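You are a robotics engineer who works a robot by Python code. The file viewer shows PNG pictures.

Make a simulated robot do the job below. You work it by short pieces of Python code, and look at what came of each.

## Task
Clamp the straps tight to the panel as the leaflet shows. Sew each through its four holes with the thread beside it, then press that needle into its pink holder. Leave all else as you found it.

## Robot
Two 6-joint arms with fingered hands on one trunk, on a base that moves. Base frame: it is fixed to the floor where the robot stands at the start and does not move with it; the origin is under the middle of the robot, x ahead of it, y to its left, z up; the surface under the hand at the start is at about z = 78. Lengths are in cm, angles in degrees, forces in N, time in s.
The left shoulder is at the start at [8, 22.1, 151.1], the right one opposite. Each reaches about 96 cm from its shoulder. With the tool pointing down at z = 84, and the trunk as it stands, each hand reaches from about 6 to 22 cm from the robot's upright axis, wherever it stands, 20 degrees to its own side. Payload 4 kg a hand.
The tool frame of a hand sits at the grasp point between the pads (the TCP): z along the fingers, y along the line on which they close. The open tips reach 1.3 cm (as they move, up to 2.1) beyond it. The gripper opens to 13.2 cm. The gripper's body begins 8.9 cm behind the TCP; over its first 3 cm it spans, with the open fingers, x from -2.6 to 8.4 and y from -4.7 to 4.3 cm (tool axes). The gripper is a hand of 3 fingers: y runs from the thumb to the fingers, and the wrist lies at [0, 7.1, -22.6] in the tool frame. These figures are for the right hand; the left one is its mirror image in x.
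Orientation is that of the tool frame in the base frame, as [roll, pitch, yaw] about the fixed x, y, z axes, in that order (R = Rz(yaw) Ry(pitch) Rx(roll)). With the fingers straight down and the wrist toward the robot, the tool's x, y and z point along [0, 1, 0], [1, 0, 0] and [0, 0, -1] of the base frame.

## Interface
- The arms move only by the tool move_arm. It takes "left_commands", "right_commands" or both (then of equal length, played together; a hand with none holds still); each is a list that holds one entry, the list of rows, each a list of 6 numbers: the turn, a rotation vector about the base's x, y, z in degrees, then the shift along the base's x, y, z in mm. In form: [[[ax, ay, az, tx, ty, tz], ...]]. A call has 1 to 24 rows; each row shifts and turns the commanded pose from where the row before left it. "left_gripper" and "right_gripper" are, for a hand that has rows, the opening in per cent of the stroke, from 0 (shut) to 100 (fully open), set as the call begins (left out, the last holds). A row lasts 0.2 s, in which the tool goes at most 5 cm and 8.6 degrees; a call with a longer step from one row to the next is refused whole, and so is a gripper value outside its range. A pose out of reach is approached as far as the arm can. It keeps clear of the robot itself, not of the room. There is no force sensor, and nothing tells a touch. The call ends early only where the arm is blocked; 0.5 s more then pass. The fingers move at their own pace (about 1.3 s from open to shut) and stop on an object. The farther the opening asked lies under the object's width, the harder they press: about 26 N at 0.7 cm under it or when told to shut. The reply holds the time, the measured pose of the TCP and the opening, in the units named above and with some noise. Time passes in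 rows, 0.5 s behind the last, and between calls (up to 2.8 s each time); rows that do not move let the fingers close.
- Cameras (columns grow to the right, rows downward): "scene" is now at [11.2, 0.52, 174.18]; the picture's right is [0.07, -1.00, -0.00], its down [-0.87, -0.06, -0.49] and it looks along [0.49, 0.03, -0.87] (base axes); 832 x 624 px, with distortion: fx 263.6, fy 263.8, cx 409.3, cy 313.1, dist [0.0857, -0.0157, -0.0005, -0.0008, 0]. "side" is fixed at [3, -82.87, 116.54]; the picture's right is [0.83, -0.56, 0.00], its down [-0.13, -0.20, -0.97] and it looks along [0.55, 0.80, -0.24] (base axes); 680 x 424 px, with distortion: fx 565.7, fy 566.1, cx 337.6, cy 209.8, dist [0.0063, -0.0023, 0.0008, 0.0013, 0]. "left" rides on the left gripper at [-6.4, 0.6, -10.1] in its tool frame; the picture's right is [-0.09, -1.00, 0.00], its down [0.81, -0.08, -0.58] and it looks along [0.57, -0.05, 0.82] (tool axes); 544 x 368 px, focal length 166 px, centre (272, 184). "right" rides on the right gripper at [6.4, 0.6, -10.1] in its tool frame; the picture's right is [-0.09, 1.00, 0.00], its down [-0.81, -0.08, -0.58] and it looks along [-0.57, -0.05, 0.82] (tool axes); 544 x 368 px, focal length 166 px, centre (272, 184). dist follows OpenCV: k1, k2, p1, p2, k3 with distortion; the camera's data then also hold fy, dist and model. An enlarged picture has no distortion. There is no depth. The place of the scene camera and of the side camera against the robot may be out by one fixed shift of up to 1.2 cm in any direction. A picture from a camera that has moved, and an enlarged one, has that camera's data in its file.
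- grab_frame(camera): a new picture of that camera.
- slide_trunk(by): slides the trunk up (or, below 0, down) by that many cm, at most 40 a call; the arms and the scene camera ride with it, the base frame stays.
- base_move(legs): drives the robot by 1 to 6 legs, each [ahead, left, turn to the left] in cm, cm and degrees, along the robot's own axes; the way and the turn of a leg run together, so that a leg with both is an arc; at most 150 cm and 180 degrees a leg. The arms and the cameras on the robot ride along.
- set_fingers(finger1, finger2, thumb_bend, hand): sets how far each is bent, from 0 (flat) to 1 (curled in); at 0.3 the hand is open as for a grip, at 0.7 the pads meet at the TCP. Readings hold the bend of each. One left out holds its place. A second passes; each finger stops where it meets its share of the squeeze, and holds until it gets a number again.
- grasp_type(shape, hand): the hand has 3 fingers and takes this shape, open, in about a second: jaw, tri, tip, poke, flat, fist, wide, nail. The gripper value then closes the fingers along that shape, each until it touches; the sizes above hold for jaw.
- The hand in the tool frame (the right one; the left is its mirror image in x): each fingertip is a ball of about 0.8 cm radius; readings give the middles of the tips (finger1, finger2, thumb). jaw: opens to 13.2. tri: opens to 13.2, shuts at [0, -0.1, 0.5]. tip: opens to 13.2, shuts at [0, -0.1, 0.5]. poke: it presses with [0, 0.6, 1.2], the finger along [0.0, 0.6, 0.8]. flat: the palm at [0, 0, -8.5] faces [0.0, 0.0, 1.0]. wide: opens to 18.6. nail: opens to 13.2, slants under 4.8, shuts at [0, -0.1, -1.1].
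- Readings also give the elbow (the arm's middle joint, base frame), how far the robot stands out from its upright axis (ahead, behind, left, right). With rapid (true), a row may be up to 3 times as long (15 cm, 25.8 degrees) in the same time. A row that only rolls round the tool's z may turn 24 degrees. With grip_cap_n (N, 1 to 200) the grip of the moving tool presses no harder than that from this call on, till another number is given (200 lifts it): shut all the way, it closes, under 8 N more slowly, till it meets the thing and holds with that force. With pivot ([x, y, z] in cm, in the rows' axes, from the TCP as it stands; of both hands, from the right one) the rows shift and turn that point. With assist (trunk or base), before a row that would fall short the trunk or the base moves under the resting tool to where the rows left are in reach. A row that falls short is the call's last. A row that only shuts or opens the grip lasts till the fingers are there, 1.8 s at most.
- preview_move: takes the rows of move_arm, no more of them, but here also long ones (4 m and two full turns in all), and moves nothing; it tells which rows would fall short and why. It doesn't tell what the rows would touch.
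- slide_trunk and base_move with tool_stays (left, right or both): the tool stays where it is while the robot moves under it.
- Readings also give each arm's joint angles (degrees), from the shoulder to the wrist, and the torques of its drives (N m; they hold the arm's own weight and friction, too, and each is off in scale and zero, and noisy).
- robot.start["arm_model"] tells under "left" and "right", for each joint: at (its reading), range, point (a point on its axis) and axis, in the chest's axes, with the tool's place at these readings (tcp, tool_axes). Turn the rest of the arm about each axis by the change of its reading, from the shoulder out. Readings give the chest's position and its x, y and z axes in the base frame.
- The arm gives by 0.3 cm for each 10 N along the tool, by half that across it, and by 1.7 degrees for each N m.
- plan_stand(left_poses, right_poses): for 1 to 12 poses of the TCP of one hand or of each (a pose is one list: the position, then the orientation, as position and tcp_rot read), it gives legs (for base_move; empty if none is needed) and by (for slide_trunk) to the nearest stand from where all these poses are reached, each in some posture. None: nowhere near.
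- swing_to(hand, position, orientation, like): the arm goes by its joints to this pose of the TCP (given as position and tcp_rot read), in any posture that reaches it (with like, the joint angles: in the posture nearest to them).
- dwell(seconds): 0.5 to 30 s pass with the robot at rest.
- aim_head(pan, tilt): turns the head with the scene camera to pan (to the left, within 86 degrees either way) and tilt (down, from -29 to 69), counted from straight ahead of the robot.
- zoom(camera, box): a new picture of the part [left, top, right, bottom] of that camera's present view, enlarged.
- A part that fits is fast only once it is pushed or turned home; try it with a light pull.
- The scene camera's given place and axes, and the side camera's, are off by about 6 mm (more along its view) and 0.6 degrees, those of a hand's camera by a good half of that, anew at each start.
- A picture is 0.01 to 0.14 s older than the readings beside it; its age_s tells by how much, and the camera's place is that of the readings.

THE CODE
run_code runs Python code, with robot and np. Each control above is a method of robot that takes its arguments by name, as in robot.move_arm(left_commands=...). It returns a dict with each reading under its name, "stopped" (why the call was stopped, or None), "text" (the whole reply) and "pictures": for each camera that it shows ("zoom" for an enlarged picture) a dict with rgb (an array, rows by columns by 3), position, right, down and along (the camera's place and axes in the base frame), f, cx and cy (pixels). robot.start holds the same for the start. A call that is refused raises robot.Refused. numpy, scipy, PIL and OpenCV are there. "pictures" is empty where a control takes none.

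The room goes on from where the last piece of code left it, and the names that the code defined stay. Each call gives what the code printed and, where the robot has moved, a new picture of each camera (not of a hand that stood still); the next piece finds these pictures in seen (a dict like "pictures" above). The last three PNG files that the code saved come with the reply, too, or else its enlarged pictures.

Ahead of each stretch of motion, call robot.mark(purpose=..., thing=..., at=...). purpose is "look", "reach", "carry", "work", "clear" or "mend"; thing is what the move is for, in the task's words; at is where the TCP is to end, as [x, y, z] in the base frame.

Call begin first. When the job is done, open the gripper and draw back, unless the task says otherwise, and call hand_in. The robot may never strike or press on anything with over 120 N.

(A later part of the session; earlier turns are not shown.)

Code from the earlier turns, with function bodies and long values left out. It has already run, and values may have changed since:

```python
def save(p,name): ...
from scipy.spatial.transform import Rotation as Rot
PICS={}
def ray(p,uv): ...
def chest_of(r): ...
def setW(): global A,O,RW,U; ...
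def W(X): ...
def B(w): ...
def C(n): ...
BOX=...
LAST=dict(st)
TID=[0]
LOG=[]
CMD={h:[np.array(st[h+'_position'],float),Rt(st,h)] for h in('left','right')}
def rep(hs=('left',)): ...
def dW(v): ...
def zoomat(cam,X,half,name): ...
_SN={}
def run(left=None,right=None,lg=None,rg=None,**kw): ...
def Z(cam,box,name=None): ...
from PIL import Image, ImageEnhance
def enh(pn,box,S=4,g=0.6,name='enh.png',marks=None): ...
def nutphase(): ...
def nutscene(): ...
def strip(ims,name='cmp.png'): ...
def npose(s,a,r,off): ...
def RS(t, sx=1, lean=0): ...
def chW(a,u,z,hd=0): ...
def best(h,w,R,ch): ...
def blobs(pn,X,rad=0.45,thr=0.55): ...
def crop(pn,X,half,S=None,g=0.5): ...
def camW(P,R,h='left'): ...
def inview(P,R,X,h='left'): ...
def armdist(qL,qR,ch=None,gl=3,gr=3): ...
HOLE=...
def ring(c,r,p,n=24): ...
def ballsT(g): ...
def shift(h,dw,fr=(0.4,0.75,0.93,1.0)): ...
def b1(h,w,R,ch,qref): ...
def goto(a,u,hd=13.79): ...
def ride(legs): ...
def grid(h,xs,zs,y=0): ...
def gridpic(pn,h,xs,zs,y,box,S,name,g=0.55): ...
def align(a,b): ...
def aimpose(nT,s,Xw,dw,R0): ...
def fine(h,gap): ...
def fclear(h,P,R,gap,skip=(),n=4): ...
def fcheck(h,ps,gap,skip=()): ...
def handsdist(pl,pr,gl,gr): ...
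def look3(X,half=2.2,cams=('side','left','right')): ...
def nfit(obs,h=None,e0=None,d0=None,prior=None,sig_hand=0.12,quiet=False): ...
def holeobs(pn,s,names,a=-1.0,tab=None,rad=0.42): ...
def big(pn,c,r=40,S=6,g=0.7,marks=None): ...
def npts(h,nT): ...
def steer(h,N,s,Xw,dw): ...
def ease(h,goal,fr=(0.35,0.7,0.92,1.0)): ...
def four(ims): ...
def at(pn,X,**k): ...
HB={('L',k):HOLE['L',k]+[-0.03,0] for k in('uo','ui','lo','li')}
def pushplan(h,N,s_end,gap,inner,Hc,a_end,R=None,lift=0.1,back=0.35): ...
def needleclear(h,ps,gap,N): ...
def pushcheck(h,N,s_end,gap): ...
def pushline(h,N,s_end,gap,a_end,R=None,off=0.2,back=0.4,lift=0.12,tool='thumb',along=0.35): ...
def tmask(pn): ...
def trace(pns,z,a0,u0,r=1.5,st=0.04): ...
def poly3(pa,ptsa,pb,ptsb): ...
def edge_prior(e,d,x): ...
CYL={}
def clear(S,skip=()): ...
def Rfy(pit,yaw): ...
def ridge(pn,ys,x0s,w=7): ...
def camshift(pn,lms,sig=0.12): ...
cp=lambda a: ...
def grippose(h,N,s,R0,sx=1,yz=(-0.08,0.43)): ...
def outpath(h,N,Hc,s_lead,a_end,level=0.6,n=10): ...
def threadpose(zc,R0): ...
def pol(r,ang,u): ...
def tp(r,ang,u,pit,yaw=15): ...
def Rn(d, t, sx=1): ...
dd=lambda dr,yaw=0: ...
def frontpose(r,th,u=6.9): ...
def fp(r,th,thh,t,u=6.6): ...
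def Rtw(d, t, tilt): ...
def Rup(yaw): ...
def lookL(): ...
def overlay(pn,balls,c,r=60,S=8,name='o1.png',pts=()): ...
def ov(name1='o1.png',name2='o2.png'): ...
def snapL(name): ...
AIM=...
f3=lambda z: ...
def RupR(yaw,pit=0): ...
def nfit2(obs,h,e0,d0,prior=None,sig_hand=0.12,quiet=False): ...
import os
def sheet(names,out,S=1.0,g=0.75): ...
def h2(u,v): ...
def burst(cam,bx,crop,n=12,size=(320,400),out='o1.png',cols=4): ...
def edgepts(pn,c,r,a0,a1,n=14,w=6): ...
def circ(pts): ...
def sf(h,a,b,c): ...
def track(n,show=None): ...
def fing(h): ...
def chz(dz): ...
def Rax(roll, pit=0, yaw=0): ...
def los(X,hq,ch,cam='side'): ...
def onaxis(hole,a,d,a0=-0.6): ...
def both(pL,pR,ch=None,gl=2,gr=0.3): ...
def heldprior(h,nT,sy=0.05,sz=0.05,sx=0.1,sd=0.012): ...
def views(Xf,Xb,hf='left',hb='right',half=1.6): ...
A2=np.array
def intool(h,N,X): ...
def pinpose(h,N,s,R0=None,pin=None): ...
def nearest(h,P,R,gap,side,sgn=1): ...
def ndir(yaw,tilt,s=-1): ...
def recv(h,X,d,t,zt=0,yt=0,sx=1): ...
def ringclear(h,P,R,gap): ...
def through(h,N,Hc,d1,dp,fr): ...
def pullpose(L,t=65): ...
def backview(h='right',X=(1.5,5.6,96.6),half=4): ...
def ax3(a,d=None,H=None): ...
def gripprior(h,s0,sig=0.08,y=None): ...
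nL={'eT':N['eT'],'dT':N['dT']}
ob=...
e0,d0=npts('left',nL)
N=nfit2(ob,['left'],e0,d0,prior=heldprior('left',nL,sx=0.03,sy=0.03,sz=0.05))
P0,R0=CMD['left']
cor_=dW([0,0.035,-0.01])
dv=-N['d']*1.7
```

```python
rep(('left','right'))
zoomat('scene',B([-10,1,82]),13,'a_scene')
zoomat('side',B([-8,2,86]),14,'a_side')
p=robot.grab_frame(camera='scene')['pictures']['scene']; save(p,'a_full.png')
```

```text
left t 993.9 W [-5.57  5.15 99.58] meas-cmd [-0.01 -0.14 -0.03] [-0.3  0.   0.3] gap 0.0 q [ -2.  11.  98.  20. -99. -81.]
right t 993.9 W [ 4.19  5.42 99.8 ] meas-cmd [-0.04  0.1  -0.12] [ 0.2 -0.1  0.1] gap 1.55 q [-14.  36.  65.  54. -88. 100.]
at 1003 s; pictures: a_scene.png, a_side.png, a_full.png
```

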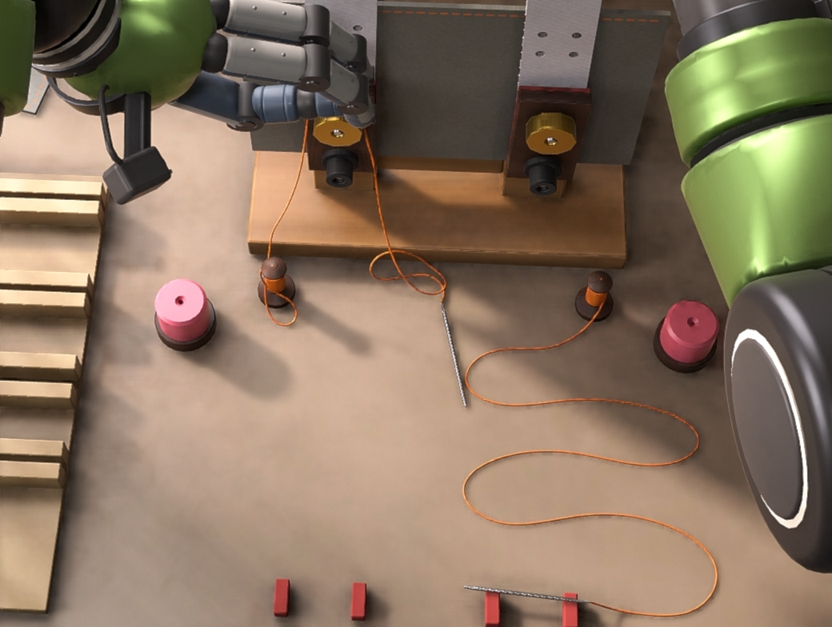

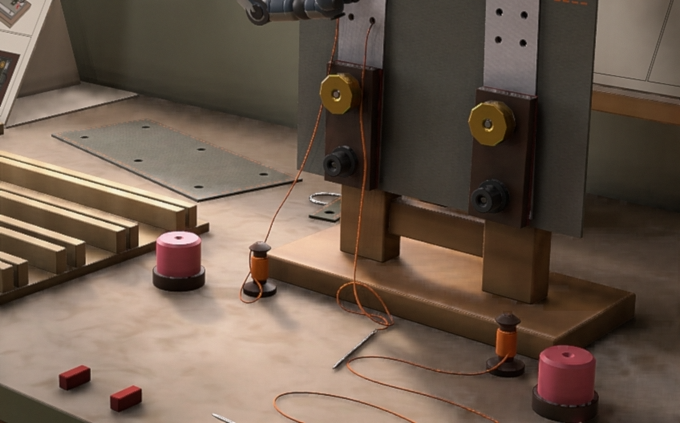

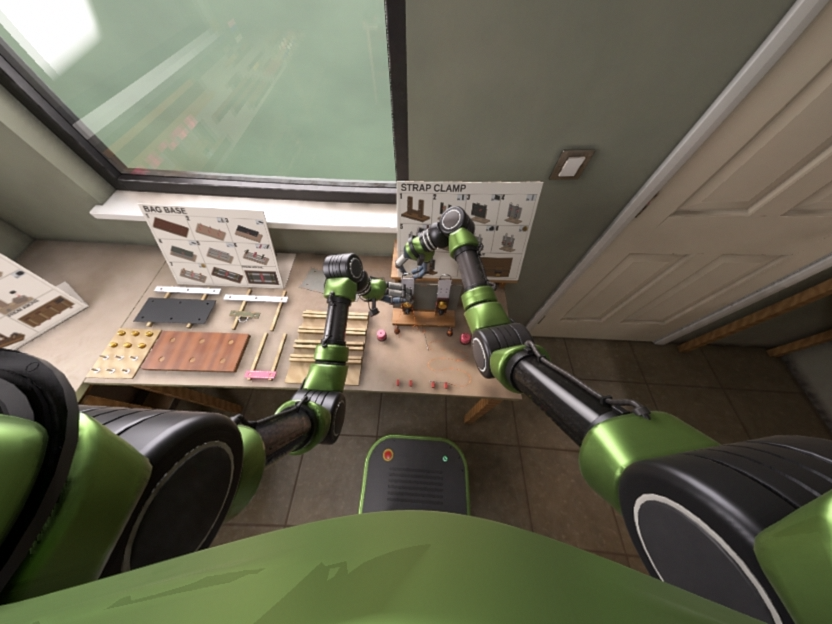

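```python
print(len(LOG)); print(LOG[-1].keys()); print(LOG[-1]['text'])
for i,r in enumerate(LOG):
    if 'nail' in r['text'].lower() or 'shape' in r['text'].lower(): print(i,r['t'],r['text'][:200].replace('\n',' | '))
zoomat('scene',B([-9,0,78.3]),6,'a_scene')
zoomat('side',B([-7,1,80]),6,'a_side')
```

```text
sition: [68.21, 11.55, 114.7] | left_tcp_rot: [-112.3, 89.9, -138.7] | left_finger_gap: 0.01 | left_shape: jaw | left_bend: [0.72, 0.72, 0.72] | left_fingertips: [[-1.17, 0.3, 0.45], [1.25, 0.16
274 847.7 t: 847.7 | left_position: [68.21, 11.55, 114.7] | left_tcp_rot: [-112.3, 89.9, -138.7] | left_finger_gap: 0.01 | left_shape: jaw | left_bend: [0.72, 0.72, 0.72] | left_fingertips: [[-1.17, 0.3, 0.45], [1.25, 0.16
275 850.5 t: 850.5 | left_position: [68.21, 11.55, 114.7] | left_tcp_rot: [-112.3, 89.9, -138.7] | left_finger_gap: 0.01 | left_shape: jaw | left_bend: [0.72, 0.72, 0.72] | left_fingertips: [[-1.17, 0.3, 0.45], [1.25, 0.16
276 872.6 t: 872.6 | left_position: [68.21, 11.55, 114.7] | left_tcp_rot: [-112.3, 89.9, -138.7] | left_finger_gap: 0.01 | left_shape: jaw | left_bend: [0.72, 0.72, 0.72] | left_fingertips: [[-1.17, 0.3, 0.45], [1.25, 0.16
277 883.0 t: 883.0 | left_position: [68.21, 11.55, 114.7] | left_tcp_rot: [-112.3, 89.9, -138.7] | left_finger_gap: 0.01 | left_shape: jaw | left_bend: [0.72, 0.72, 0.72] | left_fingertips: [[-1.17, 0.3, 0.45], [1.25, 0.16
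278 893.3 t: 893.3 | left_position: [68.21, 11.55, 114.7] | left_tcp_rot: [-112.3, 89.9, -138.7] | left_finger_gap: 0.01 | left_shape: jaw | left_bend: [0.72, 0.72, 0.72] | left_fingertips: [[-1.17, 0.3, 0.45], [1.25, 0.16
279 903.0 t: 903.0 | left_position: [68.21, 11.55, 114.7] | left_tcp_rot: [-112.3, 89.9, -138.7] | left_finger_gap: 0.01 | left_shape: jaw | left_bend: [0.72, 0.72, 0.72] | left_fingertips: [[-1.17, 0.3, 0.45], [1.25, 0.16
280 913.5 t: 913.5 | left_position: [68.21, 11.55, 114.7] | left_tcp_rot: [-112.3, 89.9, -138.7] | left_finger_gap: 0.01 | left_shape: jaw | left_bend: [0.72, 0.72, 0.72] | left_fingertips: [[-1.17, 0.3, 0.45], [1.25, 0.16
281 916.3 t: 916.3 | left_position: [68.21, 11.55, 114.7] | left_tcp_rot: [-112.3, 89.9, -138.7] | left_finger_gap: 0.01 | left_shape: jaw | left_bend: [0.72, 0.72, 0.72] | left_fingertips: [[-1.17, 0.3, 0.45], [1.25, 0.16
282 917.6 t: 917.6 | left_position: [68.21, 11.55, 114.7] | left_tcp_rot: [-112.3, 89.9, -138.7] | left_finger_gap: 0.01 | left_shape: jaw | left_bend: [0.72, 0.72, 0.72] | left_fingertips: [[-1.17, 0.3, 0.45], [1.25, 0.16
283 919.7 t: 919.7 | left_position: [68.21, 11.55, 114.7] | left_tcp_rot: [-112.3, 89.9, -138.7] | left_finger_gap: 0.01 | left_shape: jaw | left_bend: [0.72, 0.72, 0.72] | left_fingertips: [[-1.17, 0.3, 0.45], [1.25, 0.16
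284 921.4 t: 921.4 | left_position: [73.78, 11.79, 108.32] | left_tcp_rot: [-102.4, 89.7, -128.3] | left_finger_gap: 0.01 | left_shape: jaw | left_bend: [0.72, 0.72, 0.72] | left_fingertips: [[-1.17, 0.3, 0.45], [1.25, 0.1
285 924.5 t: 924.5 | left_position: [62.44, 15.97, 108.88] | left_tcp_rot: [89.8, 82.0, 75.4] | left_finger_gap: 2.98 | left_shape: jaw | left_bend: [0.61, 0.61, 0.61] | left_fingertips: [[-1.2, 2.24, 0.48], [1.23, 2.3, 0.
286 927.1 t: 927.1 | left_position: [62.32, 15.99, 116.88] | left_tcp_rot: [89.8, 82.0, 75.9] | left_finger_gap: 2.98 | left_shape: jaw | left_bend: [0.61, 0.61, 0.61] | left_fingertips: [[-1.2, 2.24, 0.48], [1.23, 2.3, 0.
287 932.0 t: 932.0 | left_position: [64.06, -5.85, 97.25] | left_tcp_rot: [94.4, 49.9, 107.3] | left_finger_gap: 1.04 | left_shape: jaw | left_bend: [0.67, 0.67, 0.67] | left_fingertips: [[-1.22, 1.31, 0.48], [1.19, 1.28, 
288 933.2 t: 933.2 | left_position: [64.07, -5.83, 97.26] | left_tcp_rot: [94.5, 49.9, 107.3] | left_finger_gap: 1.04 | left_shape: jaw | left_bend: [0.67, 0.67, 0.67] | left_fingertips: [[-1.22, 1.31, 0.48], [1.19, 1.28, 
289 935.4 t: 935.4 | left_position: [64.07, -5.84, 97.27] | left_tcp_rot: [94.5, 49.9, 107.3] | left_finger_gap: 1.04 | left_shape: jaw | left_bend: [0.67, 0.67, 0.67] | left_fingertips: [[-1.22, 1.31, 0.48], [1.19, 1.28, 
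290 937.4 t: 937.4 | left_position: [65.4, -5.46, 97.18] | left_tcp_rot: [94.5, 49.9, 107.3] | left_finger_gap: 1.04 | left_shape: jaw | left_bend: [0.67, 0.67, 0.67] | left_fingertips: [[-1.22, 1.31, 0.48], [1.19, 1.28, 0
291 938.7 t: 938.7 | left_position: [66.76, -5.06, 97.02] | left_tcp_rot: [94.4, 49.9, 107.2] | left_finger_gap: 1.08 | left_shape: jaw | left_bend: [0.67, 0.67, 0.67] | left_fingertips: [[-1.22, 1.31, 0.48], [1.19, 1.28, 
292 943.2 t: 943.2 | left_position: [66.77, -4.85, 97.03] | left_tcp_rot: [94.4, 50.0, 107.3] | left_finger_gap: 0.04 | left_shape: jaw | left_bend: [0.68, 0.71, 0.7] | left_fingertips: [[-1.18, 1.04, 0.58], [1.24, 0.35, 0
293 945.8 t: 945.8 | left_position: [66.89, -5.07, 96.91] | left_tcp_rot: [94.5, 50.0, 107.4] | left_finger_gap: 0.04 | left_shape: jaw | left_bend: [0.71, 0.71, 0.7] | left_fingertips: [[-1.21, 0.47, 0.45], [1.21, 0.28, 0
294 947.5 t: 947.5 | left_position: [66.89, -5.06, 96.91] | left_tcp_rot: [94.5, 50.0, 107.4] | left_finger_gap: 0.04 | left_shape: jaw | left_bend: [0.71, 0.71, 0.7] | left_fingertips: [[-1.21, 0.47, 0.45], [1.21, 0.28, 0
295 948.7 t: 948.7 | left_position: [66.89, -5.07, 96.91] | left_tcp_rot: [94.5, 50.0, 107.4] | left_finger_gap: 0.04 | left_shape: jaw | left_bend: [0.71, 0.71, 0.7] | left_fingertips: [[-1.21, 0.47, 0.45], [1.21, 0.28, 0
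296 952.1 t: 952.1 | left_position: [64.45, -5.61, 97.1] | left_tcp_rot: [94.5, 50.0, 107.4] | left_finger_gap: 1.55 | left_shape: jaw | left_bend: [0.65, 0.65, 0.66] | left_fingertips: [[-1.21, 1.67, 0.45], [1.17, 1.56, 0
297 957.5 t: 957.5 | left_position: [64.72, -6.32, 97.42] | left_tcp_rot: [120.0, -9.2, 18.4] | left_finger_gap: 1.55 | left_shape: jaw | left_bend: [0.65, 0.65, 0.66] | left_fingertips: [[-1.21, 1.67, 0.45], [1.17, 1.56, 
298 960.1 t: 960.1 | left_position: [66.27, -5.38, 97.64] | left_tcp_rot: [119.9, -9.1, 17.9] | left_finger_gap: 1.55 | left_shape: jaw | left_bend: [0.65, 0.65, 0.66] | left_fingertips: [[-1.21, 1.67, 0.45], [1.17, 1.56, 
299 966.6 t: 966.6 | left_position: [66.28, -5.35, 97.66] | left_tcp_rot: [119.9, -9.1, 18.0] | left_finger_gap: 0.0 | left_shape: jaw | left_bend: [0.69, 0.7, 0.7] | left_fingertips: [[-1.19, 0.84, 0.52], [1.15, 0.7, 0.61
300 970.4 t: 970.4 | left_position: [66.3, -5.38, 97.67] | left_tcp_rot: [119.9, -9.1, 18.0] | left_finger_gap: 0.0 | left_shape: jaw | left_bend: [0.69, 0.71, 0.7] | left_fingertips: [[-1.19, 0.84, 0.52], [1.2, 0.62, 0.5]
301 973.9 t: 973.9 | left_position: [59.78, -7.53, 97.35] | left_tcp_rot: [119.9, -9.1, 18.0] | left_finger_gap: 0.0 | left_shape: jaw | left_bend: [0.69, 0.71, 0.7] | left_fingertips: [[-1.19, 0.84, 0.52], [1.2, 0.62, 0.5
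302 979.1 t: 979.1 | left_position: [37.65, -15.71, 91.86] | left_tcp_rot: [114.6, -14.5, 20.8] | left_finger_gap: 0.0 | left_shape: jaw | left_bend: [0.69, 0.71, 0.7] | left_fingertips: [[-1.19, 0.84, 0.52], [1.2, 0.62, 0
303 981.3 t: 981.3 | left_position: [33.09, -17.46, 91.0] | left_tcp_rot: [114.6, -14.5, 20.8] | left_finger_gap: 0.0 | left_shape: jaw | left_bend: [0.69, 0.71, 0.7] | left_fingertips: [[-1.19, 0.84, 0.52], [1.2, 0.62, 0.
304 983.2 t: 983.2 | left_position: [30.28, -18.49, 90.53] | left_tcp_rot: [114.7, -14.5, 20.8] | left_finger_gap: 0.0 | left_shape: jaw | left_bend: [0.7, 0.7, 0.7] | left_fingertips: [[-1.19, 0.84, 0.52], [1.16, 0.71, 0.
305 985.4 t: 985.4 | left_position: [29.33, -18.86, 90.16] | left_tcp_rot: [114.6, -14.5, 20.7] | left_finger_gap: 0.0 | left_shape: jaw | left_bend: [0.7, 0.7, 0.7] | left_fingertips: [[-1.19, 0.84, 0.52], [1.16, 0.71, 0.
306 990.2 t: 990.2 | left_position: [61.64, -6.37, 99.33] | left_tcp_rot: [119.7, -6.6, 17.5] | left_finger_gap: 0.0 | left_shape: jaw | left_bend: [0.7, 0.7, 0.7] | left_fingertips: [[-1.22, 0.8, 0.53], [1.16, 0.66, 0.54]
307 991.9 t: 991.9 | left_position: [62.39, -6.65, 99.54] | left_tcp_rot: [119.7, -6.6, 17.6] | left_finger_gap: 0.0 | left_shape: jaw | left_bend: [0.7, 0.7, 0.7] | left_fingertips: [[-1.22, 0.8, 0.53], [1.16, 0.66, 0.54]
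308 993.9 t: 993.9 | left_position: [63.96, -6.04, 99.58] | left_tcp_rot: [119.7, -6.7, 17.4] | left_finger_gap: 0.0 | left_shape: jaw | left_bend: [0.71, 0.72, 0.7] | left_fingertips: [[-1.17, 0.56, 0.31], [1.15, 0.46, 0.
at 1006 s; pictures: a_scene.png, a_side.png
```

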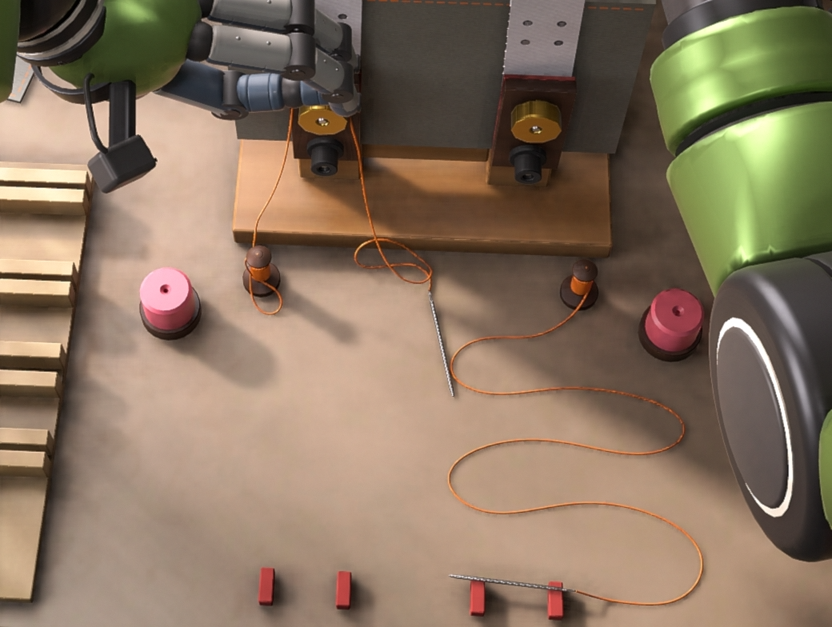

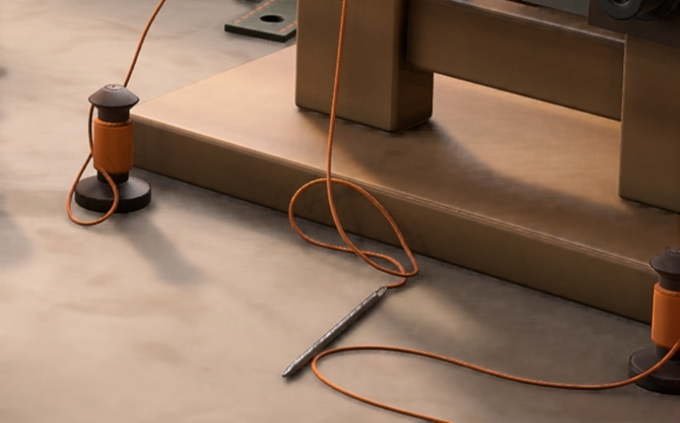

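```python
import collections
print(collections.Counter((r.get('left_shape'),r.get('right_shape')) for r in LOG))
for i,r in enumerate(LOG):
    if r.get('left_shape')!='jaw' or r.get('right_shape')!='jaw': print(i,r['t'],r.get('left_shape'),r.get('right_shape'),r['left_finger_gap'],r['left_fingertips'],r['right_finger_gap'],r['right_fingertips'])
print(LOG[-1]['text'])
zoomat('side',B([-10,0,78.3]),3,'a_side')
im=Image.new('RGB',(1360,680)); im.paste(big('a_scene',(425,330),r=85,S=4),(0,0)); im.save('o1.png')
```

```text
Counter({('jaw', 'jaw'): 293, ('nail', 'jaw'): 7, ('jaw', 'fingers'): 7, ('jaw', 'nail'): 2})
77 175.8 nail jaw 13.13 [[-1.2, 7.28, 0.43], [1.16, 7.25, 0.57], [-0.05, -7.43, 0.43]] 2.92 [[1.2, 2.34, 0.5], [-1.25, 2.34, 0.5], [0.01, -2.46, 0.37]]
78 179.3 nail jaw 4.84 [[-1.16, 3.11, -1.1], [1.27, 3.24, -1.07], [0.02, -3.35, -1.12]] 2.92 [[1.2, 2.34, 0.5], [-1.25, 2.34, 0.5], [0.01, -2.46, 0.37]]
79 182.6 nail jaw 4.84 [[-1.16, 3.11, -1.1], [1.27, 3.24, -1.07], [0.02, -3.35, -1.12]] 2.92 [[1.2, 2.34, 0.5], [-1.25, 2.34, 0.5], [0.01, -2.46, 0.37]]
80 184.2 nail jaw 4.84 [[-1.16, 3.11, -1.1], [1.27, 3.24, -1.07], [0.02, -3.35, -1.12]] 2.92 [[1.2, 2.34, 0.5], [-1.25, 2.34, 0.5], [0.01, -2.46, 0.37]]
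81 185.3 nail jaw 3.69 [[-1.26, 2.75, -1.08], [1.16, 2.75, -1.09], [0.07, -2.6, -1.35]] 2.92 [[1.2, 2.34, 0.5], [-1.25, 2.34, 0.5], [0.01, -2.46, 0.37]]
82 187.3 nail jaw 2.08 [[-1.14, 1.93, -1.04], [1.22, 1.88, -1.09], [-0.01, -1.93, -1.17]] 2.92 [[1.2, 2.34, 0.5], [-1.25, 2.34, 0.5], [0.01, -2.46, 0.37]]
83 189.3 nail jaw 0.01 [[-1.24, 0.47, -1.09], [1.15, 0.57, -1.05], [0.03, -0.3, -1.32]] 2.92 [[1.2, 2.34, 0.5], [-1.25, 2.34, 0.5], [0.01, -2.46, 0.37]]
214 633.6 jaw nail 0.0 [[-1.13, 0.52, 0.36], [1.2, 0.38, 0.43], [0.0, -0.46, 0.29]] 13.17 [[1.14, 7.2, 0.6], [-1.2, 7.21, 0.58], [-0.03, -7.43, 0.56]]
215 638.9 jaw nail 0.0 [[-1.13, 0.52, 0.36], [1.2, 0.38, 0.43], [0.0, -0.46, 0.29]] 0.02 [[1.19, 0.41, -1.07], [-1.18, 0.62, -1.12], [-0.02, -0.52, -1.16]]
268 816.1 jaw fingers 0.01 [[-1.17, 0.3, 0.45], [1.25, 0.16, 0.47], [0.05, -0.37, 0.16]] 0.98 [[1.21, 1.16, 0.51], [-1.19, 1.0, 0.61], [0.01, -1.13, 0.38]]
269 817.5 jaw fingers 0.01 [[-1.17, 0.3, 0.45], [1.25, 0.16, 0.47], [0.05, -0.37, 0.16]] 0.58 [[1.19, 0.84, 0.51], [-1.14, 0.85, 0.61], [-0.02, -0.88, 0.4]]
275 850.5 jaw fingers 0.01 [[-1.17, 0.3, 0.45], [1.25, 0.16, 0.47], [0.05, -0.37, 0.16]] 1.02 [[1.19, 1.35, 0.41], [-1.21, 1.3, 0.5], [0.01, -0.84, 0.41]]
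276 872.6 jaw fingers 0.01 [[-1.17, 0.3, 0.45], [1.25, 0.16, 0.47], [0.05, -0.37, 0.16]] 0.63 [[1.21, 0.88, 0.52], [-1.19, 0.89, 0.47], [0.01, -0.84, 0.41]]
277 883.0 jaw fingers 0.01 [[-1.17, 0.3, 0.45], [1.25, 0.16, 0.47], [0.05, -0.37, 0.16]] 1.1 [[1.35, 1.46, 0.53], [-1.19, 1.4, 0.55], [0.01, -0.84, 0.41]]
278 893.3 jaw fingers 0.01 [[-1.17, 0.3, 0.45], [1.25, 0.16, 0.47], [0.05, -0.37, 0.16]] 0.44 [[1.18, 0.68, 0.53], [-1.28, 0.7, 0.52], [0.01, -0.84, 0.41]]
279 903.0 jaw fingers 0.01 [[-1.17, 0.3, 0.45], [1.25, 0.16, 0.47], [0.05, -0.37, 0.16]] 0.98 [[1.14, 0.61, 0.34], [-1.19, 0.56, 0.33], [-0.04, -1.65, 0.42]]
t: 993.9
left_position: [63.96, -6.04, 99.58]
left_tcp_rot: [119.7, -6.7, 17.4]
left_finger_gap: 0.0
left_shape: jaw
left_bend: [0.71, 0.72, 0.7]
left_fingertips: [[-1.17, 0.56, 0.31], [1.15, 0.46, 0.36], [-0.05, -0.46, 0.24]]
left_joint angles: [-1.8, 10.6, 0.0, 97.9, 19.7, -99.1, -80.9]
left_joint torques: [4.28, 10.9, 0.75, 8.32, 0.25, 0.3, -0.06]
left_elbow: [23.82, 1.63, 109.86]
right_position: [73.38, -3.45, 99.8]
right_tcp_rot: [-164.8, -3.1, 19.9]
right_finger_gap: 1.55
right_shape: jaw
right_bend: [0.65, 0.65, 0.65]
right_fingertips: [[1.23, 1.53, 0.46], [-1.21, 1.61, 0.61], [0.01, -1.71, 0.43]]
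right_joint angles: [-14.1, 35.6, 0.0, 64.6, 54.0, -87.8, 100.3]
right_joint torques: [0.49, 21.8, 0.44, 7.29, 0.69, 0.13, -0.13]
right_elbow: [46.28, -31.93, 117.59]
left joints allow a turn about the tool's z of: [80.0, -30.0]
trunk travel left (down, up): [-71.1, 12.9]
robot x, y, heading: [11.31, -24.04, 13.6]
stands out: [74.2, 29.0, 29.5, 30.7]
chest position: [11.46, -23.72, 145.92]
chest axes: [[0.9714, 0.2374, -0.0027], [-0.2374, 0.9714, -0.0004], [0.0025, 0.001, 1.0]]
head pan, tilt: [3.7, 60.1]
at 1009 s; pictures: a_side.png, o1.png
```

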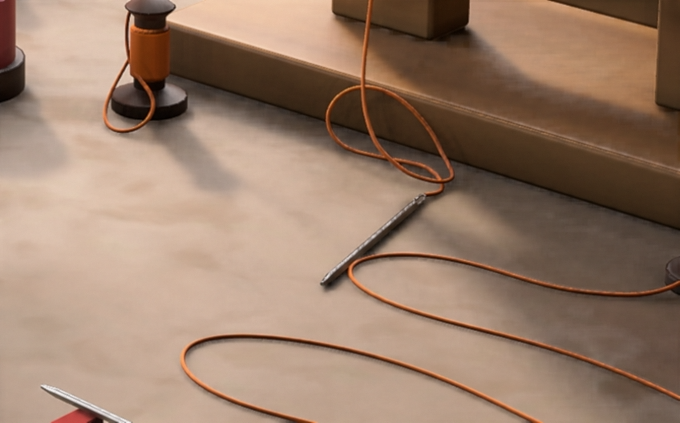

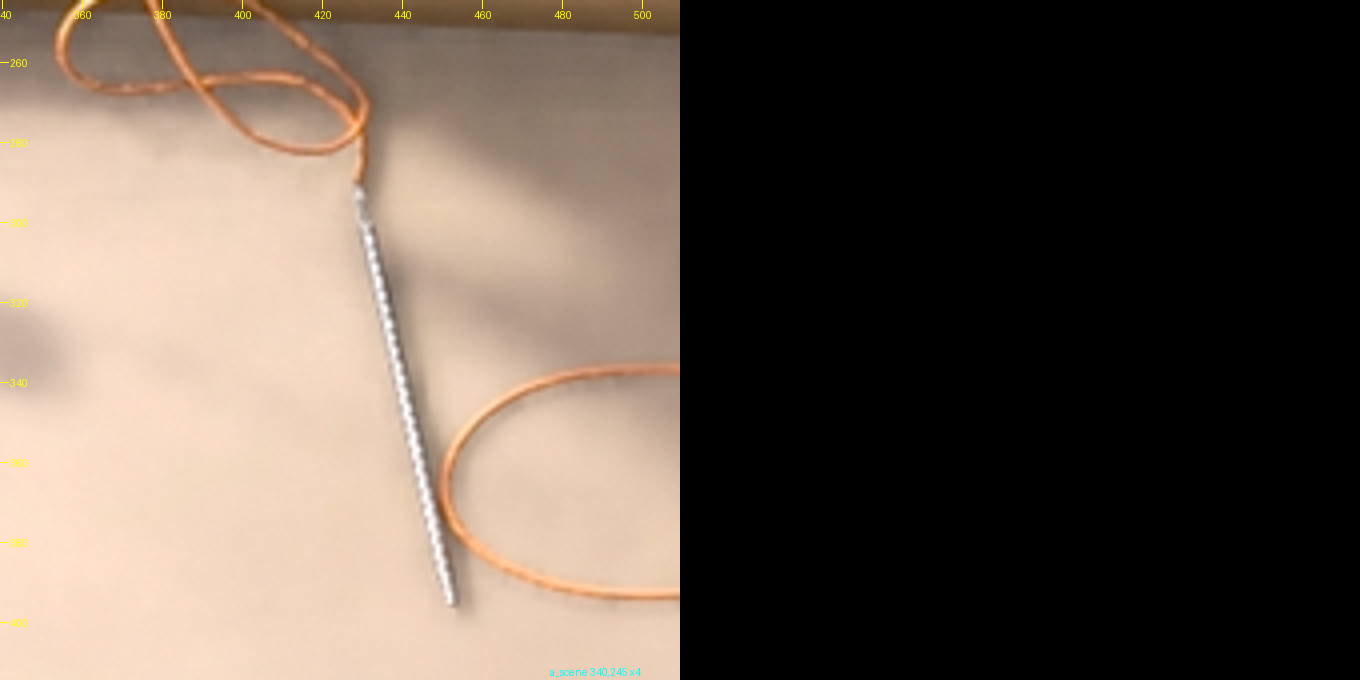

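```python
print(TID, len(PICS))
ks=[(n,p.get('key')) for n,p in PICS.items() if p.get('key') and (76<=p['key'][1]<=86 or 213<=p['key'][1]<=219)]
print(ks)
print([k for k in _SN if 76<=k[1]<=86 or 213<=k[1]<=219])
for i in range(212,222): r=LOG[i]; print(i,r['t'],r['right_shape'],W(r['right_position']),r['right_finger_gap'],W(r['left_position']))
for i in range(77,87): r=LOG[i]; print(i,r['t'],r['left_shape'],W(r['left_position']),r['left_finger_gap'],r['left_fingertips'])
```

```text
[309] 145
[('s', ('side', 82)), ('h', ('scene', 77)), ('l', ('left', 82)), ('g_h', ('scene', 82)), ('n_side', ('side', 216)), ('n_left', ('left', 216)), ('n_right', ('right', 216)), ('n_scene', ('scene', 216))]
[('left', 77), ('right', 77), ('side', 77), ('scene', 77), ('side', 80), ('left', 80), ('side', 81), ('side', 82), ('left', 82), ('scene', 82), ('left', 83), ('side', 83), ('left', 86), ('side', 86), ('left', 213), ('right', 213), ('left', 214), ('right', 214), ('right', 216), ('side', 216), ('left', 216), ('scene', 216), ('side', 218), ('left', 218), ('right', 218)]
212 628.8 jaw [  3.23   0.92 105.92] 2.93 [ 4.45  6.87 95.68]
213 631.7 jaw [  3.23   0.94 105.93] 2.93 [ 6.02  7.53 98.78]
214 633.6 nail [  3.23   0.94 105.92] 13.17 [ 6.01  7.57 98.72]
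215 638.9 nail [  3.23   0.94 105.92] 0.02 [ 6.01  7.57 98.72]
216 644.1 jaw [  3.23   0.94 105.92] 13.11 [ 6.01  7.57 98.72]
217 648.8 jaw [  3.73   5.7  102.68] 2.93 [-8.75  8.33 90.11]
218 651.4 jaw [  3.67   5.69 102.69] 2.93 [-4.88  7.03 89.79]
219 652.9 jaw [  3.67   5.69 102.69] 2.93 [-4.87  7.   89.78]
220 658.0 jaw [  3.7    5.7  102.69] 2.93 [-8.72  7.1  90.79]
221 663.8 jaw [  3.68   5.69 102.69] 2.93 [-9.62  7.09 90.13]
77 175.8 nail [-11.87   5.5  105.29] 13.13 [[-1.2, 7.28, 0.43], [1.16, 7.25, 0.57], [-0.05, -7.43, 0.43]]
78 179.3 nail [-13.05   3.24  94.01] 4.84 [[-1.16, 3.11, -1.1], [1.27, 3.24, -1.07], [0.02, -3.35, -1.12]]
79 182.6 nail [-9.14  1.13 82.41] 4.84 [[-1.16, 3.11, -1.1], [1.27, 3.24, -1.07], [0.02, -3.35, -1.12]]
80 184.2 nail [-9.23  1.32 77.88] 4.84 [[-1.16, 3.11, -1.1], [1.27, 3.24, -1.07], [0.02, -3.35, -1.12]]
81 185.3 nail [-9.22  1.33 77.87] 3.69 [[-1.26, 2.75, -1.08], [1.16, 2.75, -1.09], [0.07, -2.6, -1.35]]
82 187.3 nail [-9.16  1.04 79.94] 2.08 [[-1.14, 1.93, -1.04], [1.22, 1.88, -1.09], [-0.01, -1.93, -1.17]]
83 189.3 nail [-8.97  1.22 83.3 ] 0.01 [[-1.24, 0.47, -1.09], [1.15, 0.57, -1.05], [0.03, -0.3, -1.32]]
84 190.2 jaw [-8.97  1.21 83.3 ] 12.97 [[-1.23, 7.06, 0.65], [1.18, 7.1, 0.61], [-0.02, -7.06, 0.45]]
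85 194.1 jaw [-9.12  1.09 79.69] 4.81 [[-1.11, 3.25, 0.57], [1.17, 3.11, 0.42], [-0.08, -3.3, 0.36]]
86 194.8 jaw [-9.14  1.13 79.46] 4.8 [[-1.11, 3.25, 0.57], [1.17, 3.11, 0.42], [-0.08, -3.3, 0.36]]
at 1009 s; pictures: none, as the robot has not moved
```

```python
sheet(['n_side','n_left','n_right','s'],'o1.png')
```

```text
at 1009 s; pictures: o1.png
```

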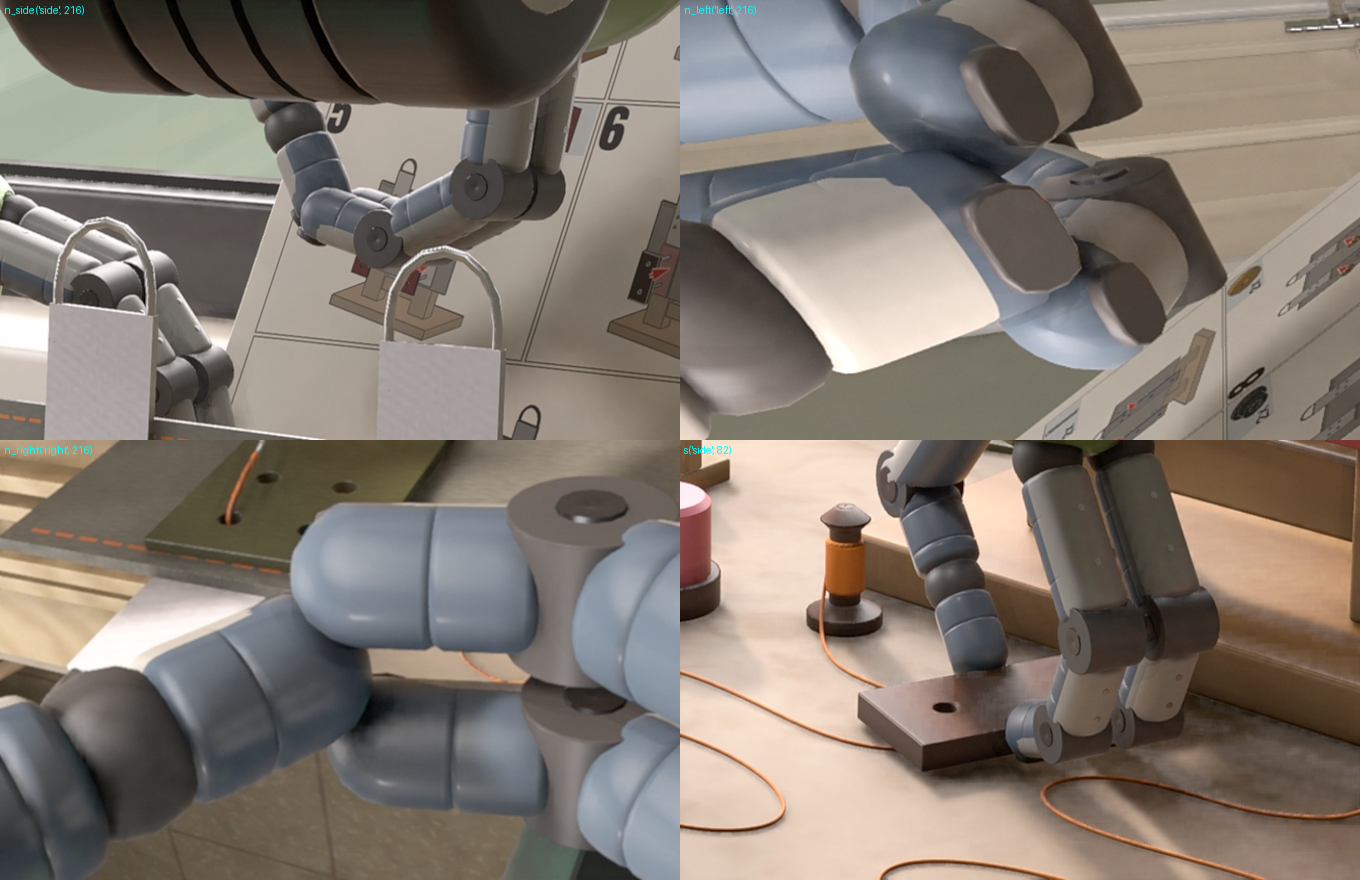

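```python
print(BOX, CYL)
zoomat('side',B([-4,2,88]),11,'a_side')
zoomat('scene',B([-5,2,86]),6,'a_scene')
```

```text
{'table': ((-29.5, 25), (-36, 150), (74, 78)), 'standbase': ((-4.5, 6.8), (-12.3, 12.3), (78, 79.6)), 'postL': ((-0.2, 2), (4, 8), (78, 94.4)), 'postR': ((-0.2, 2), (-8, -4), (78, 94.4)), 'shelf': ((7.2, 25), (-35, 12.6), (91.5, 93)), 'holdL': ((-11, -7.3), (13.7, 17.4), (78, 81.4)), 'holdR': ((-11, -7.3), (-17.4, -13.7), (78, 81.4)), 'spoolL': ((-7.7, -5.5), (9, 11), (78, 81.6)), 'spoolR': ((-7.7, -5.5), (-11, -9), (78, 81.6)), 'rack': ((-20.9, 0), (21, 47), (78, 80.7)), 'wall': ((25, 40), (-100, 100), (0, 250)), 'gL': ((-0.5, -0.2), (4.05, 7.95), (85.8, 100.5)), 'gR': ((-0.5, -0.2), (-7.95, -4.05), (85.8, 100.5)), 'pan': ((-0.8, -0.4), (-10.1, 10.1), (85.8, 100.95)), 'sR': ((-1.1, -0.6), (-7.9, -3.7), (85.8, 106.9)), 'sL': ((-1.1, -0.6), (3.7, 7.9), (85.8, 106.9)), 'redR': ((-2.05, -0.8), (-8.05, -4.05), (85.8, 94.3)), 'redL': ((-2.05, -0.8), (4, 8), (85.7, 94.3)), 'shelfleg': ((14.8, 25), (11.0, 12.7), (78, 92)), 'strapS': ((9, 17), (15.6, 21), (78, 78.6)), 'sill': ((21.5, 30), (10, 200), (98, 102.5))} {'nutL': (np.float64(5.983865327104307), np.float64(92.48003752738823), 1.4, -3.56, -2.0), 'capL': (np.float64(5.990402498830766), np.float64(87.4494983623904), 0.85, -3.7, -2.0), 'flL': (np.float64(5.990402498830766), np.float64(87.4494983623904), 1.2, -2.95, -2.0), 'nutR': (np.float64(-6.039797879604567), np.float64(92.49590196838228), 1.4, -3.56, -2.0), 'capR': (np.float64(-6.0300740995811255), np.float64(87.49407051721195), 0.85, -3.7, -2.0), 'flR': (np.float64(-6.0300740995811255), np.float64(87.49407051721195), 1.2, -2.95, -2.0)}
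at 1012 s; pictures: a_side.png, a_scene.png
```

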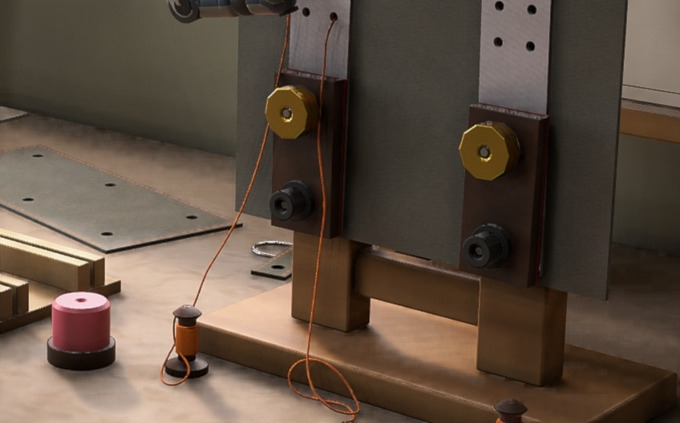

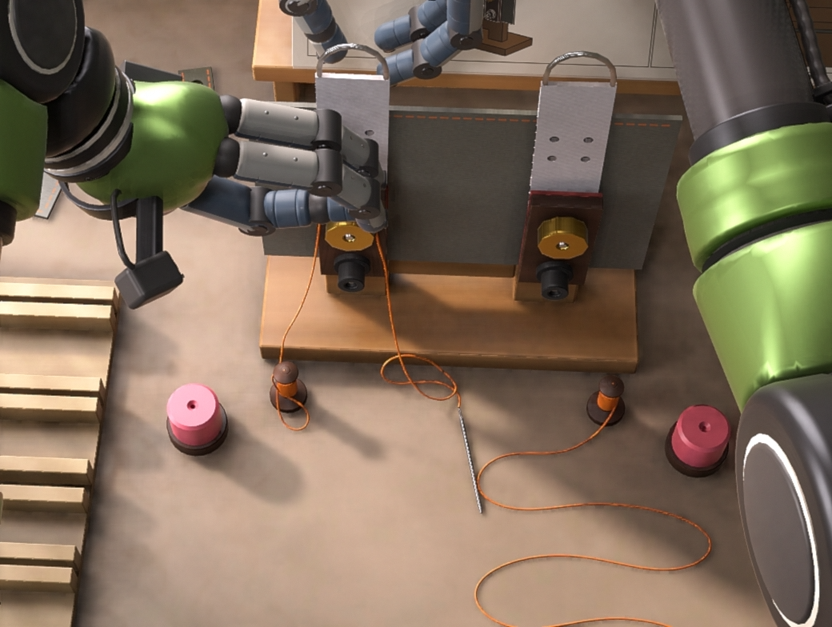

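```python
ps_=ridge('a_side',[130,160,190,220,250,280,310,335,350],[319,320,324,324,321,317,312,309,308],5)
pc_=ridge('a_scene',[245,260,275,290,305,320,335,348],[381,384,387,389,390,392,395,398],5)
pc_=[(379,232)]+pc_+[(402,364),(410,380),(424,395)]
TH=poly3('a_side',ps_+[(308,372),(316,393)],'a_scene',pc_)
def onz(pn,uv,z):
    o,d=ray(C(pn),uv); return W(o+d*(z-o[2])/d[2])
print(onz('a_scene',(459,407),78.18),onz('a_scene',(482,513),78.18))
```

```text
(319.0657390281896, 130) [-2.9   4.3  91.74] 0.01
(319.78087152430476, 160) [-2.78  4.28 90.1 ] 0.0
(322.8624236887277, 190) [-2.63  4.14 88.46] 0.01
(322.8914664084052, 220) [-2.79  3.97 86.88] 0.0
(319.90828710567894, 250) [-3.22  3.79 85.36] 0.0
(316.62367586730693, 280) [-3.66  3.63 83.84] 0.0
(312.9146880559075, 310) [-4.29  3.36 82.4 ] 0.01
(309.4868648527213, 335) [-4.88  3.1  81.23] 0.0
(307.62797463972004, 350) [-5.29  2.89 80.56] 0.0
(308, 372) [-5.74  2.49 79.57] 0.0
(316, 393) [-4.86  2.59 78.12] 0.0
[-7.29 -0.91 78.18] [-14.32  -2.5   78.18]
at 1012 s; pictures: none, as the robot has not moved
```

```python
TH=TH[:-1]
ch=chest_of(LAST); print('side cam W',W(C('a_side')['position']),'scene',W(C('a_scene')['position']))
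def Rdown(yaw,pit):
    z=dW([np.cos(np.radians(yaw))*np.cos(np.radians(pit)),np.sin(np.radians(yaw))*np.cos(np.radians(pit)),-np.sin(np.radians(pit))]); x=np.array([0,0,-1.0]); x=x-z*(x@z); x/=np.linalg.norm(x); return np.array([x,np.cross(z,x),z]).T
for yaw in(10,0,-10,-20,-30):
    P,R=threadpose(82.4,Rdown(yaw,26)); print(yaw,W(P),best('left',W(P),R,ch),fclear('left',P,R,2.0,n=3))
print('lift')
for yaw in(0,-20,-40,-60):
    for pit in (10,26,45): print(yaw,pit,best('left',[-10,5,108.5],Rdown(yaw,pit),ch))
print('R')
for yaw in(0,20,40,60,75,90):
    print(yaw,best('right',[-10,5,87],RupR(yaw),ch),best('right',[-10,5,90],RupR(yaw),ch))
print('push',[ (t,best('right',[-3,5,99.6],RS(t,-1),ch)) for t in(-10,-20,-30,-40)])
print('recv',[ (t,best('left',[1.8,5,99.4],RS(t,-1),ch)) for t in(45,60,70)])
```

```text
side cam W [-82.76 -54.39 116.25] scene [-50.3    1.42 169.3 ]
10 [-4.64  3.4  82.56] [(44, [-30, -4, 72, -17, 6, 128]), (1, [-30, -4, 72, 163, -6, -52])] [(0.7, 'standbase', 'fing'), (1.5, 'spoolL', 'fing'), (2.2, 'table', 'fing')]
0 [-4.64  3.46 82.55] [(42, [-24, -5, 71, 122, -19, -13]), (5, [-24, -5, 71, -58, 19, 167])] [(0.6, 'standbase', 'fing'), (0.9, 'spoolL', 'fing'), (2.0, 'table', 'hub')]
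-10 [-4.62  3.51 82.53] [(50, [-17, -4, 68, 114, -35, -8])] [(0.1, 'spoolL', 'fing'), (0.4, 'standbase', 'fing'), (1.8, 'table', 'hub')]
-20 [-4.6   3.57 82.51] [(54, [-10, -2, 63, 110, -50, -7])] [(-0.9, 'spoolL', 'fing'), (0.3, 'standbase', 'fing'), (1.5, 'table', 'hub')]
-30 [-4.57  3.62 82.48] [(50, [-4, 3, 54, 106, -65, -9]), (1, [-4, 3, 54, -74, 65, 171])] [(-1.1, 'spoolL', 'fing'), (-0.3, 'standbase', 'hub'), (0.3, 'rack', 'wrist')]
lift
0 10 [(24, [-26, -22, 123, 38, -23, 59]), (22, [-26, -22, 123, -142, 23, -121])]
0 26 [(17, [-24, -18, 130, 25, -45, 83]), (9, [-24, -18, 130, -155, 45, -97])]
0 45 [(15, [-21, -7, 132, 25, -72, 98]), (9, [-21, -7, 132, -155, 72, -82])]
-20 10 [(26, [-7, -20, 121, 73, -56, 26]), (18, [-7, -20, 121, -107, 56, -154])]
-20 26 [(19, [-8, -15, 128, 56, -68, 53]), (19, [-8, -15, 128, -124, 68, -127])]
-20 45 [(18, [-10, -4, 129, 47, -88, 77]), (18, [-10, -4, 129, -133, 88, -103])]
-40 10 [(29, [4, -11, 114, 81, -86, 20]), (12, [4, -11, 114, -99, 86, -160])]
-40 26 [(22, [2, -7, 120, 70, -93, 41]), (22, [2, -7, 120, -110, 93, -139])]
-40 45 [(10, [-3, 2, 122, 60, -105, 63]), (10, [-3, 2, 122, -120, 105, -117])]
-60 10 [(6, [8, 1, 102, 86, -109, 17]), (6, [8, 1, 102, -94, 109, -163])]
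-60 26 [(1, [5, 4, 108, 78, -114, 34]), (1, [5, 4, 108, -102, 114, -146])]
-60 45 None
R
0 [(60, [-43, -4, 62, 6, 32, 85])] [(59, [-43, -7, 71, 8, 26, 83])]
20 [(35, [-27, -5, 63, 129, -45, -48]), (40, [-27, -5, 63, -51, 45, 132])] [(41, [-27, -8, 73, 123, -41, -41]), (33, [-27, -8, 73, -57, 41, 139])]
40 [(44, [-12, 1, 57, 102, -71, -34]), (26, [-12, 1, 57, -78, 71, 146])] [(45, [-12, -2, 67, 100, -70, -28]), (20, [-12, -2, 67, -80, 70, 152])]
60 [(21, [-5, 15, 37, 87, -94, -37]), (21, [-5, 15, 38, -93, 94, 143])] [(21, [-5, 10, 52, 88, -94, -29]), (21, [-5, 10, 52, -92, 94, 151])]
75 None [(8, [-4, 25, 27, 77, -107, -39]), (8, [-4, 25, 27, -103, 107, 141])]
90 None None
push [(-10, None), (-20, None), (-30, [(2, [-23, 29, 81, -10, -113, -71])]), (-40, [(6, [-19, 26, 83, 0, -109, -71])])]
recv [(45, [(22, [4, 28, 61, 85, -93, 89]), (22, [4, 28, 61, -95, 93, -91])]), (60, [(17, [6, 32, 45, 98, -98, 78]), (17, [6, 32, 45, -82, 98, -102])]), (70, [(11, [6, 39, 24, 105, -104, 66]), (11, [6, 39, 24, -75, 104, -114])])]
at 1012 s; pictures: none, as the robot has not moved
```

```python
def chs(da=0,du=0,dz=0):
    c=chest_of(LAST); return (c[0]+dW([da,du,dz]),c[1])
def mg(h,w,R,c):
    s=best(h,w,R,c); return max(s) if s else None
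for dz in(0,4,8):
  for da in(0,-5):
    c=chs(da,0,dz)
    print('dz',dz,'da',da,'push',[(t,mg('right',[-3,5,99.6],RS(t,-1),c)) for t in(-15,-30,-45)],'\n      recv',[(t,mg('left',[1.8,5,99.4],RS(t,-1),c)) for t in(40,50,60)])
```

```text
dz 0 da 0 push [(-15, None), (-30, (2, [-23, 29, 81, -10, -113, -71])), (-45, (8, [-17, 25, 84, 5, -107, -71]))] 
      recv [(40, (22, [3, 28, 64, 80, -93, 92])), (50, (21, [5, 29, 56, 90, -94, 85])), (60, (17, [6, 32, 45, 98, -98, 78]))]
dz 0 da -5 push [(-15, (4, [-27, 41, 60, 156, 111, 110])), (-30, (7, [-21, 36, 68, -10, -108, -71])), (-45, (13, [-16, 33, 71, 5, -102, -73]))] 
      recv [(40, (24, [2, 39, 46, 80, -91, 84])), (50, (21, [4, 43, 32, 89, -94, 75])), (60, None)]
dz 4 da 0 push [(-15, (3, [-29, 32, 69, 156, 112, 112])), (-30, (8, [-23, 27, 76, -10, -107, -69])), (-45, (14, [-17, 24, 78, 5, -101, -72]))] 
      recv [(40, (23, [3, 29, 56, 80, -92, 85])), (50, (21, [5, 32, 45, -91, 94, -103])), (60, (16, [6, 39, 25, 97, -99, 65]))]
dz 4 da -5 push [(-15, (10, [-27, 41, 54, -23, -105, -68])), (-30, (14, [-21, 36, 62, -9, -101, -70])), (-45, (19, [-16, 32, 65, 5, -96, -74]))] 
      recv [(40, (26, [2, 43, 32, 80, -89, 74])), (50, None), (60, None)]
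dz 8 da 0 push [(-15, (9, [-29, 32, 63, -23, -106, -65])), (-30, (14, [-23, 27, 70, -9, -101, -68])), (-45, (21, [-17, 23, 72, 5, -94, -72]))] 
      recv [(40, (25, [3, 32, 45, 80, -90, 76])), (50, (21, [5, 38, 26, 88, -94, 64])), (60, None)]
dz 8 da -5 push [(-15, (17, [-27, 42, 45, -22, -98, -65])), (-30, (20, [-21, 36, 55, -9, -95, -69])), (-45, (26, [-16, 32, 57, 5, -89, -74]))] 
      recv [(40, None), (50, None), (60, None)]
at 1012 s; pictures: none, as the robot has not moved
```

```python
print(HOLE,AIM,HB)
_F={h:fine(h,0.0) for h in('left','right')}
def standoff(h,Hc,d,t,sx,side,sgn,hub=0.35,zt=0,yt=0):
    """distance along the needle from the stack's mid-plane point Hc to the thumb at zero clearance"""
    X,r,tg=_F[h]; r=np.where(A2(tg)=='hub',hub,np.where(r==0.85,0.8,r)); dd=A2(d,float)*np.sign(d[0])
    Rl=Rn(dd,t,sx)@Rot.from_euler('yz',[zt,yt],degrees=True).as_matrix(); Y=(X-[0,-0.12,0.43])@Rl.T; k=A2([x in('hub','fing','thumb') for x in tg]); Y=Y[k]; r=r[k]; tg=A2(tg)[k]
    L=2.5
    for _ in range(4):
        Xw=Hc+side*L*dd+Y; u=Xw[:,1]*sgn; z=Xw[:,2]
        onS=(u>3.85-0.5*r)&(u<7.85+0.5*r)&(z<(106.9 if side<0 else 100.5)+0.5*r); onP=(np.abs(u)<10.1+0.5*r)&(z<100.9+0.5*r)
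        face=np.where(onS,-1.0 if side<0 else -0.2,np.where(onP,-0.8 if side<0 else -0.45,-side*9))
        c=(Xw[:,0]-face)*side-r; L-=c.min()/dd[0]
    return round(L,2),tg[c.argmin()]
Hc=A2([-0.6,5.03,97.45]); d=-ndir(-6,-3)
print('pass2 ref',standoff('right',Hc,d,-15,1,1,1),standoff('left',Hc,d,60,1,-1,1),standoff('left',Hc,d,60,1,-1,1,zt=2,yt=6),d)
def scan(Hc,sgn,F,Bk):
    out=[]
    for yaw in(-6,-3,0,3,6):
        for tilt in(-8,-4,0,4,8):
            d=ndir(yaw,tilt,1); f=standoff(F[0],Hc,d,F[1],F[2],-1,sgn); b=standoff(Bk[0],Hc,d,Bk[1],Bk[2],1,sgn); out.append((round(f[0]+b[0],2),yaw,tilt,f,b))
    out.sort(); z=[o for o in out if o[1]==0 and o[2]==0][0]; return out[0],z[0]
for nm,Hc in(('ui',A2([-0.6,5.03,99.23])),('lo',A2([-0.6,6.85,97.47]))):
    for F,Bk in((('left',60,1),('right',-15,1)),(('left',45,1),('right',-30,1)),(('right',-45,-1),('left',45,-1)),(('right',-30,-1),('left',50,-1)),(('right',-45,-1),('left',30,-1)),(('right',-45,1),('left',45,1))):
        print(nm,F,Bk,scan(Hc,1,F,Bk))
```

```text
{('L', 'uo'): array([ 6.73, 99.27]), ('L', 'lo'): array([ 6.76, 97.47]), ('L', 'ui'): array([ 4.94, 99.23]), ('L', 'li'): array([ 4.96, 97.43]), ('R', 'ui'): array([-4.91, 99.24]), ('R', 'li'): array([-4.95, 97.44]), ('R', 'uo'): array([-6.71, 99.28]), ('R', 'lo'): array([-6.75, 97.48])} {('L', 'li'): array([ 5.05, 97.43]), ('L', 'ui'): array([ 5.03, 99.23]), ('L', 'lo'): array([ 6.85, 97.47]), ('L', 'uo'): array([ 6.82, 99.27])} {('L', 'uo'): array([ 6.7 , 99.27]), ('L', 'ui'): array([ 4.91, 99.23]), ('L', 'lo'): array([ 6.73, 97.47]), ('L', 'li'): array([ 4.93, 97.43])}
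pass2 ref (np.float64(2.3), np.str_('fing')) (np.float64(2.63), np.str_('hub')) (np.float64(2.32), np.str_('hub')) [0.99 0.1  0.05]
ui ('left', 60, 1) ('right', -15, 1) ((np.float64(4.74), 6, 8, (np.float64(2.4), np.str_('hub')), (np.float64(2.34), np.str_('hub'))), np.float64(5.15))
ui ('left', 45, 1) ('right', -30, 1) ((np.float64(4.77), 6, 8, (np.float64(2.51), np.str_('hub')), (np.float64(2.26), np.str_('fing'))), np.float64(5.15))
ui ('right', -45, -1) ('left', 45, -1) ((np.float64(4.9), -6, 8, (np.float64(2.51), np.str_('hub')), (np.float64(2.39), np.str_('hub'))), np.float64(5.4))
ui ('right', -30, -1) ('left', 50, -1) ((np.float64(4.99), -6, 8, (np.float64(2.62), np.str_('hub')), (np.float64(2.37), np.str_('hub'))), np.float64(5.4))
ui ('right', -45, -1) ('left', 30, -1) ((np.float64(4.99), -6, 8, (np.float64(2.51), np.str_('hub')), (np.float64(2.48), np.str_('hub'))), np.float64(5.4))
ui ('right', -45, 1) ('left', 45, 1) ((np.float64(4.74), -6, -4, (np.float64(2.3), np.str_('fing')), (np.float64(2.44), np.str_('fing'))), np.float64(4.9))
lo ('left', 60, 1) ('right', -15, 1) ((np.float64(5.0), 6, 8, (np.float64(2.4), np.str_('hub')), (np.float64(2.6), np.str_('hub'))), np.float64(5.4))
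lo ('left', 45, 1) ('right', -30, 1) ((np.float64(4.99), 6, 8, (np.float64(2.51), np.str_('hub')), (np.float64(2.48), np.str_('hub'))), np.float64(5.4))
lo ('right', -45, -1) ('left', 45, -1) ((np.float64(4.72), -3, 8, (np.float64(2.44), np.str_('hub')), (np.float64(2.28), np.str_('fing'))), np.float64(5.15))
lo ('right', -30, -1) ('left', 50, -1) ((np.float64(4.74), -3, 8, (np.float64(2.46), np.str_('hub')), (np.float64(2.28), np.str_('fing'))), np.float64(5.15))
lo ('right', -45, -1) ('left', 30, -1) ((np.float64(4.75), -6, 8, (np.float64(2.49), np.str_('hub')), (np.float64(2.26), np.str_('fing'))), np.float64(5.15))
lo ('right', -45, 1) ('left', 45, 1) ((np.float64(4.95), -6, -8, (np.float64(2.44), np.str_('thumb')), (np.float64(2.51), np.str_('hub'))), np.float64(5.4))
at 1012 s; pictures: none, as the robot has not moved
```

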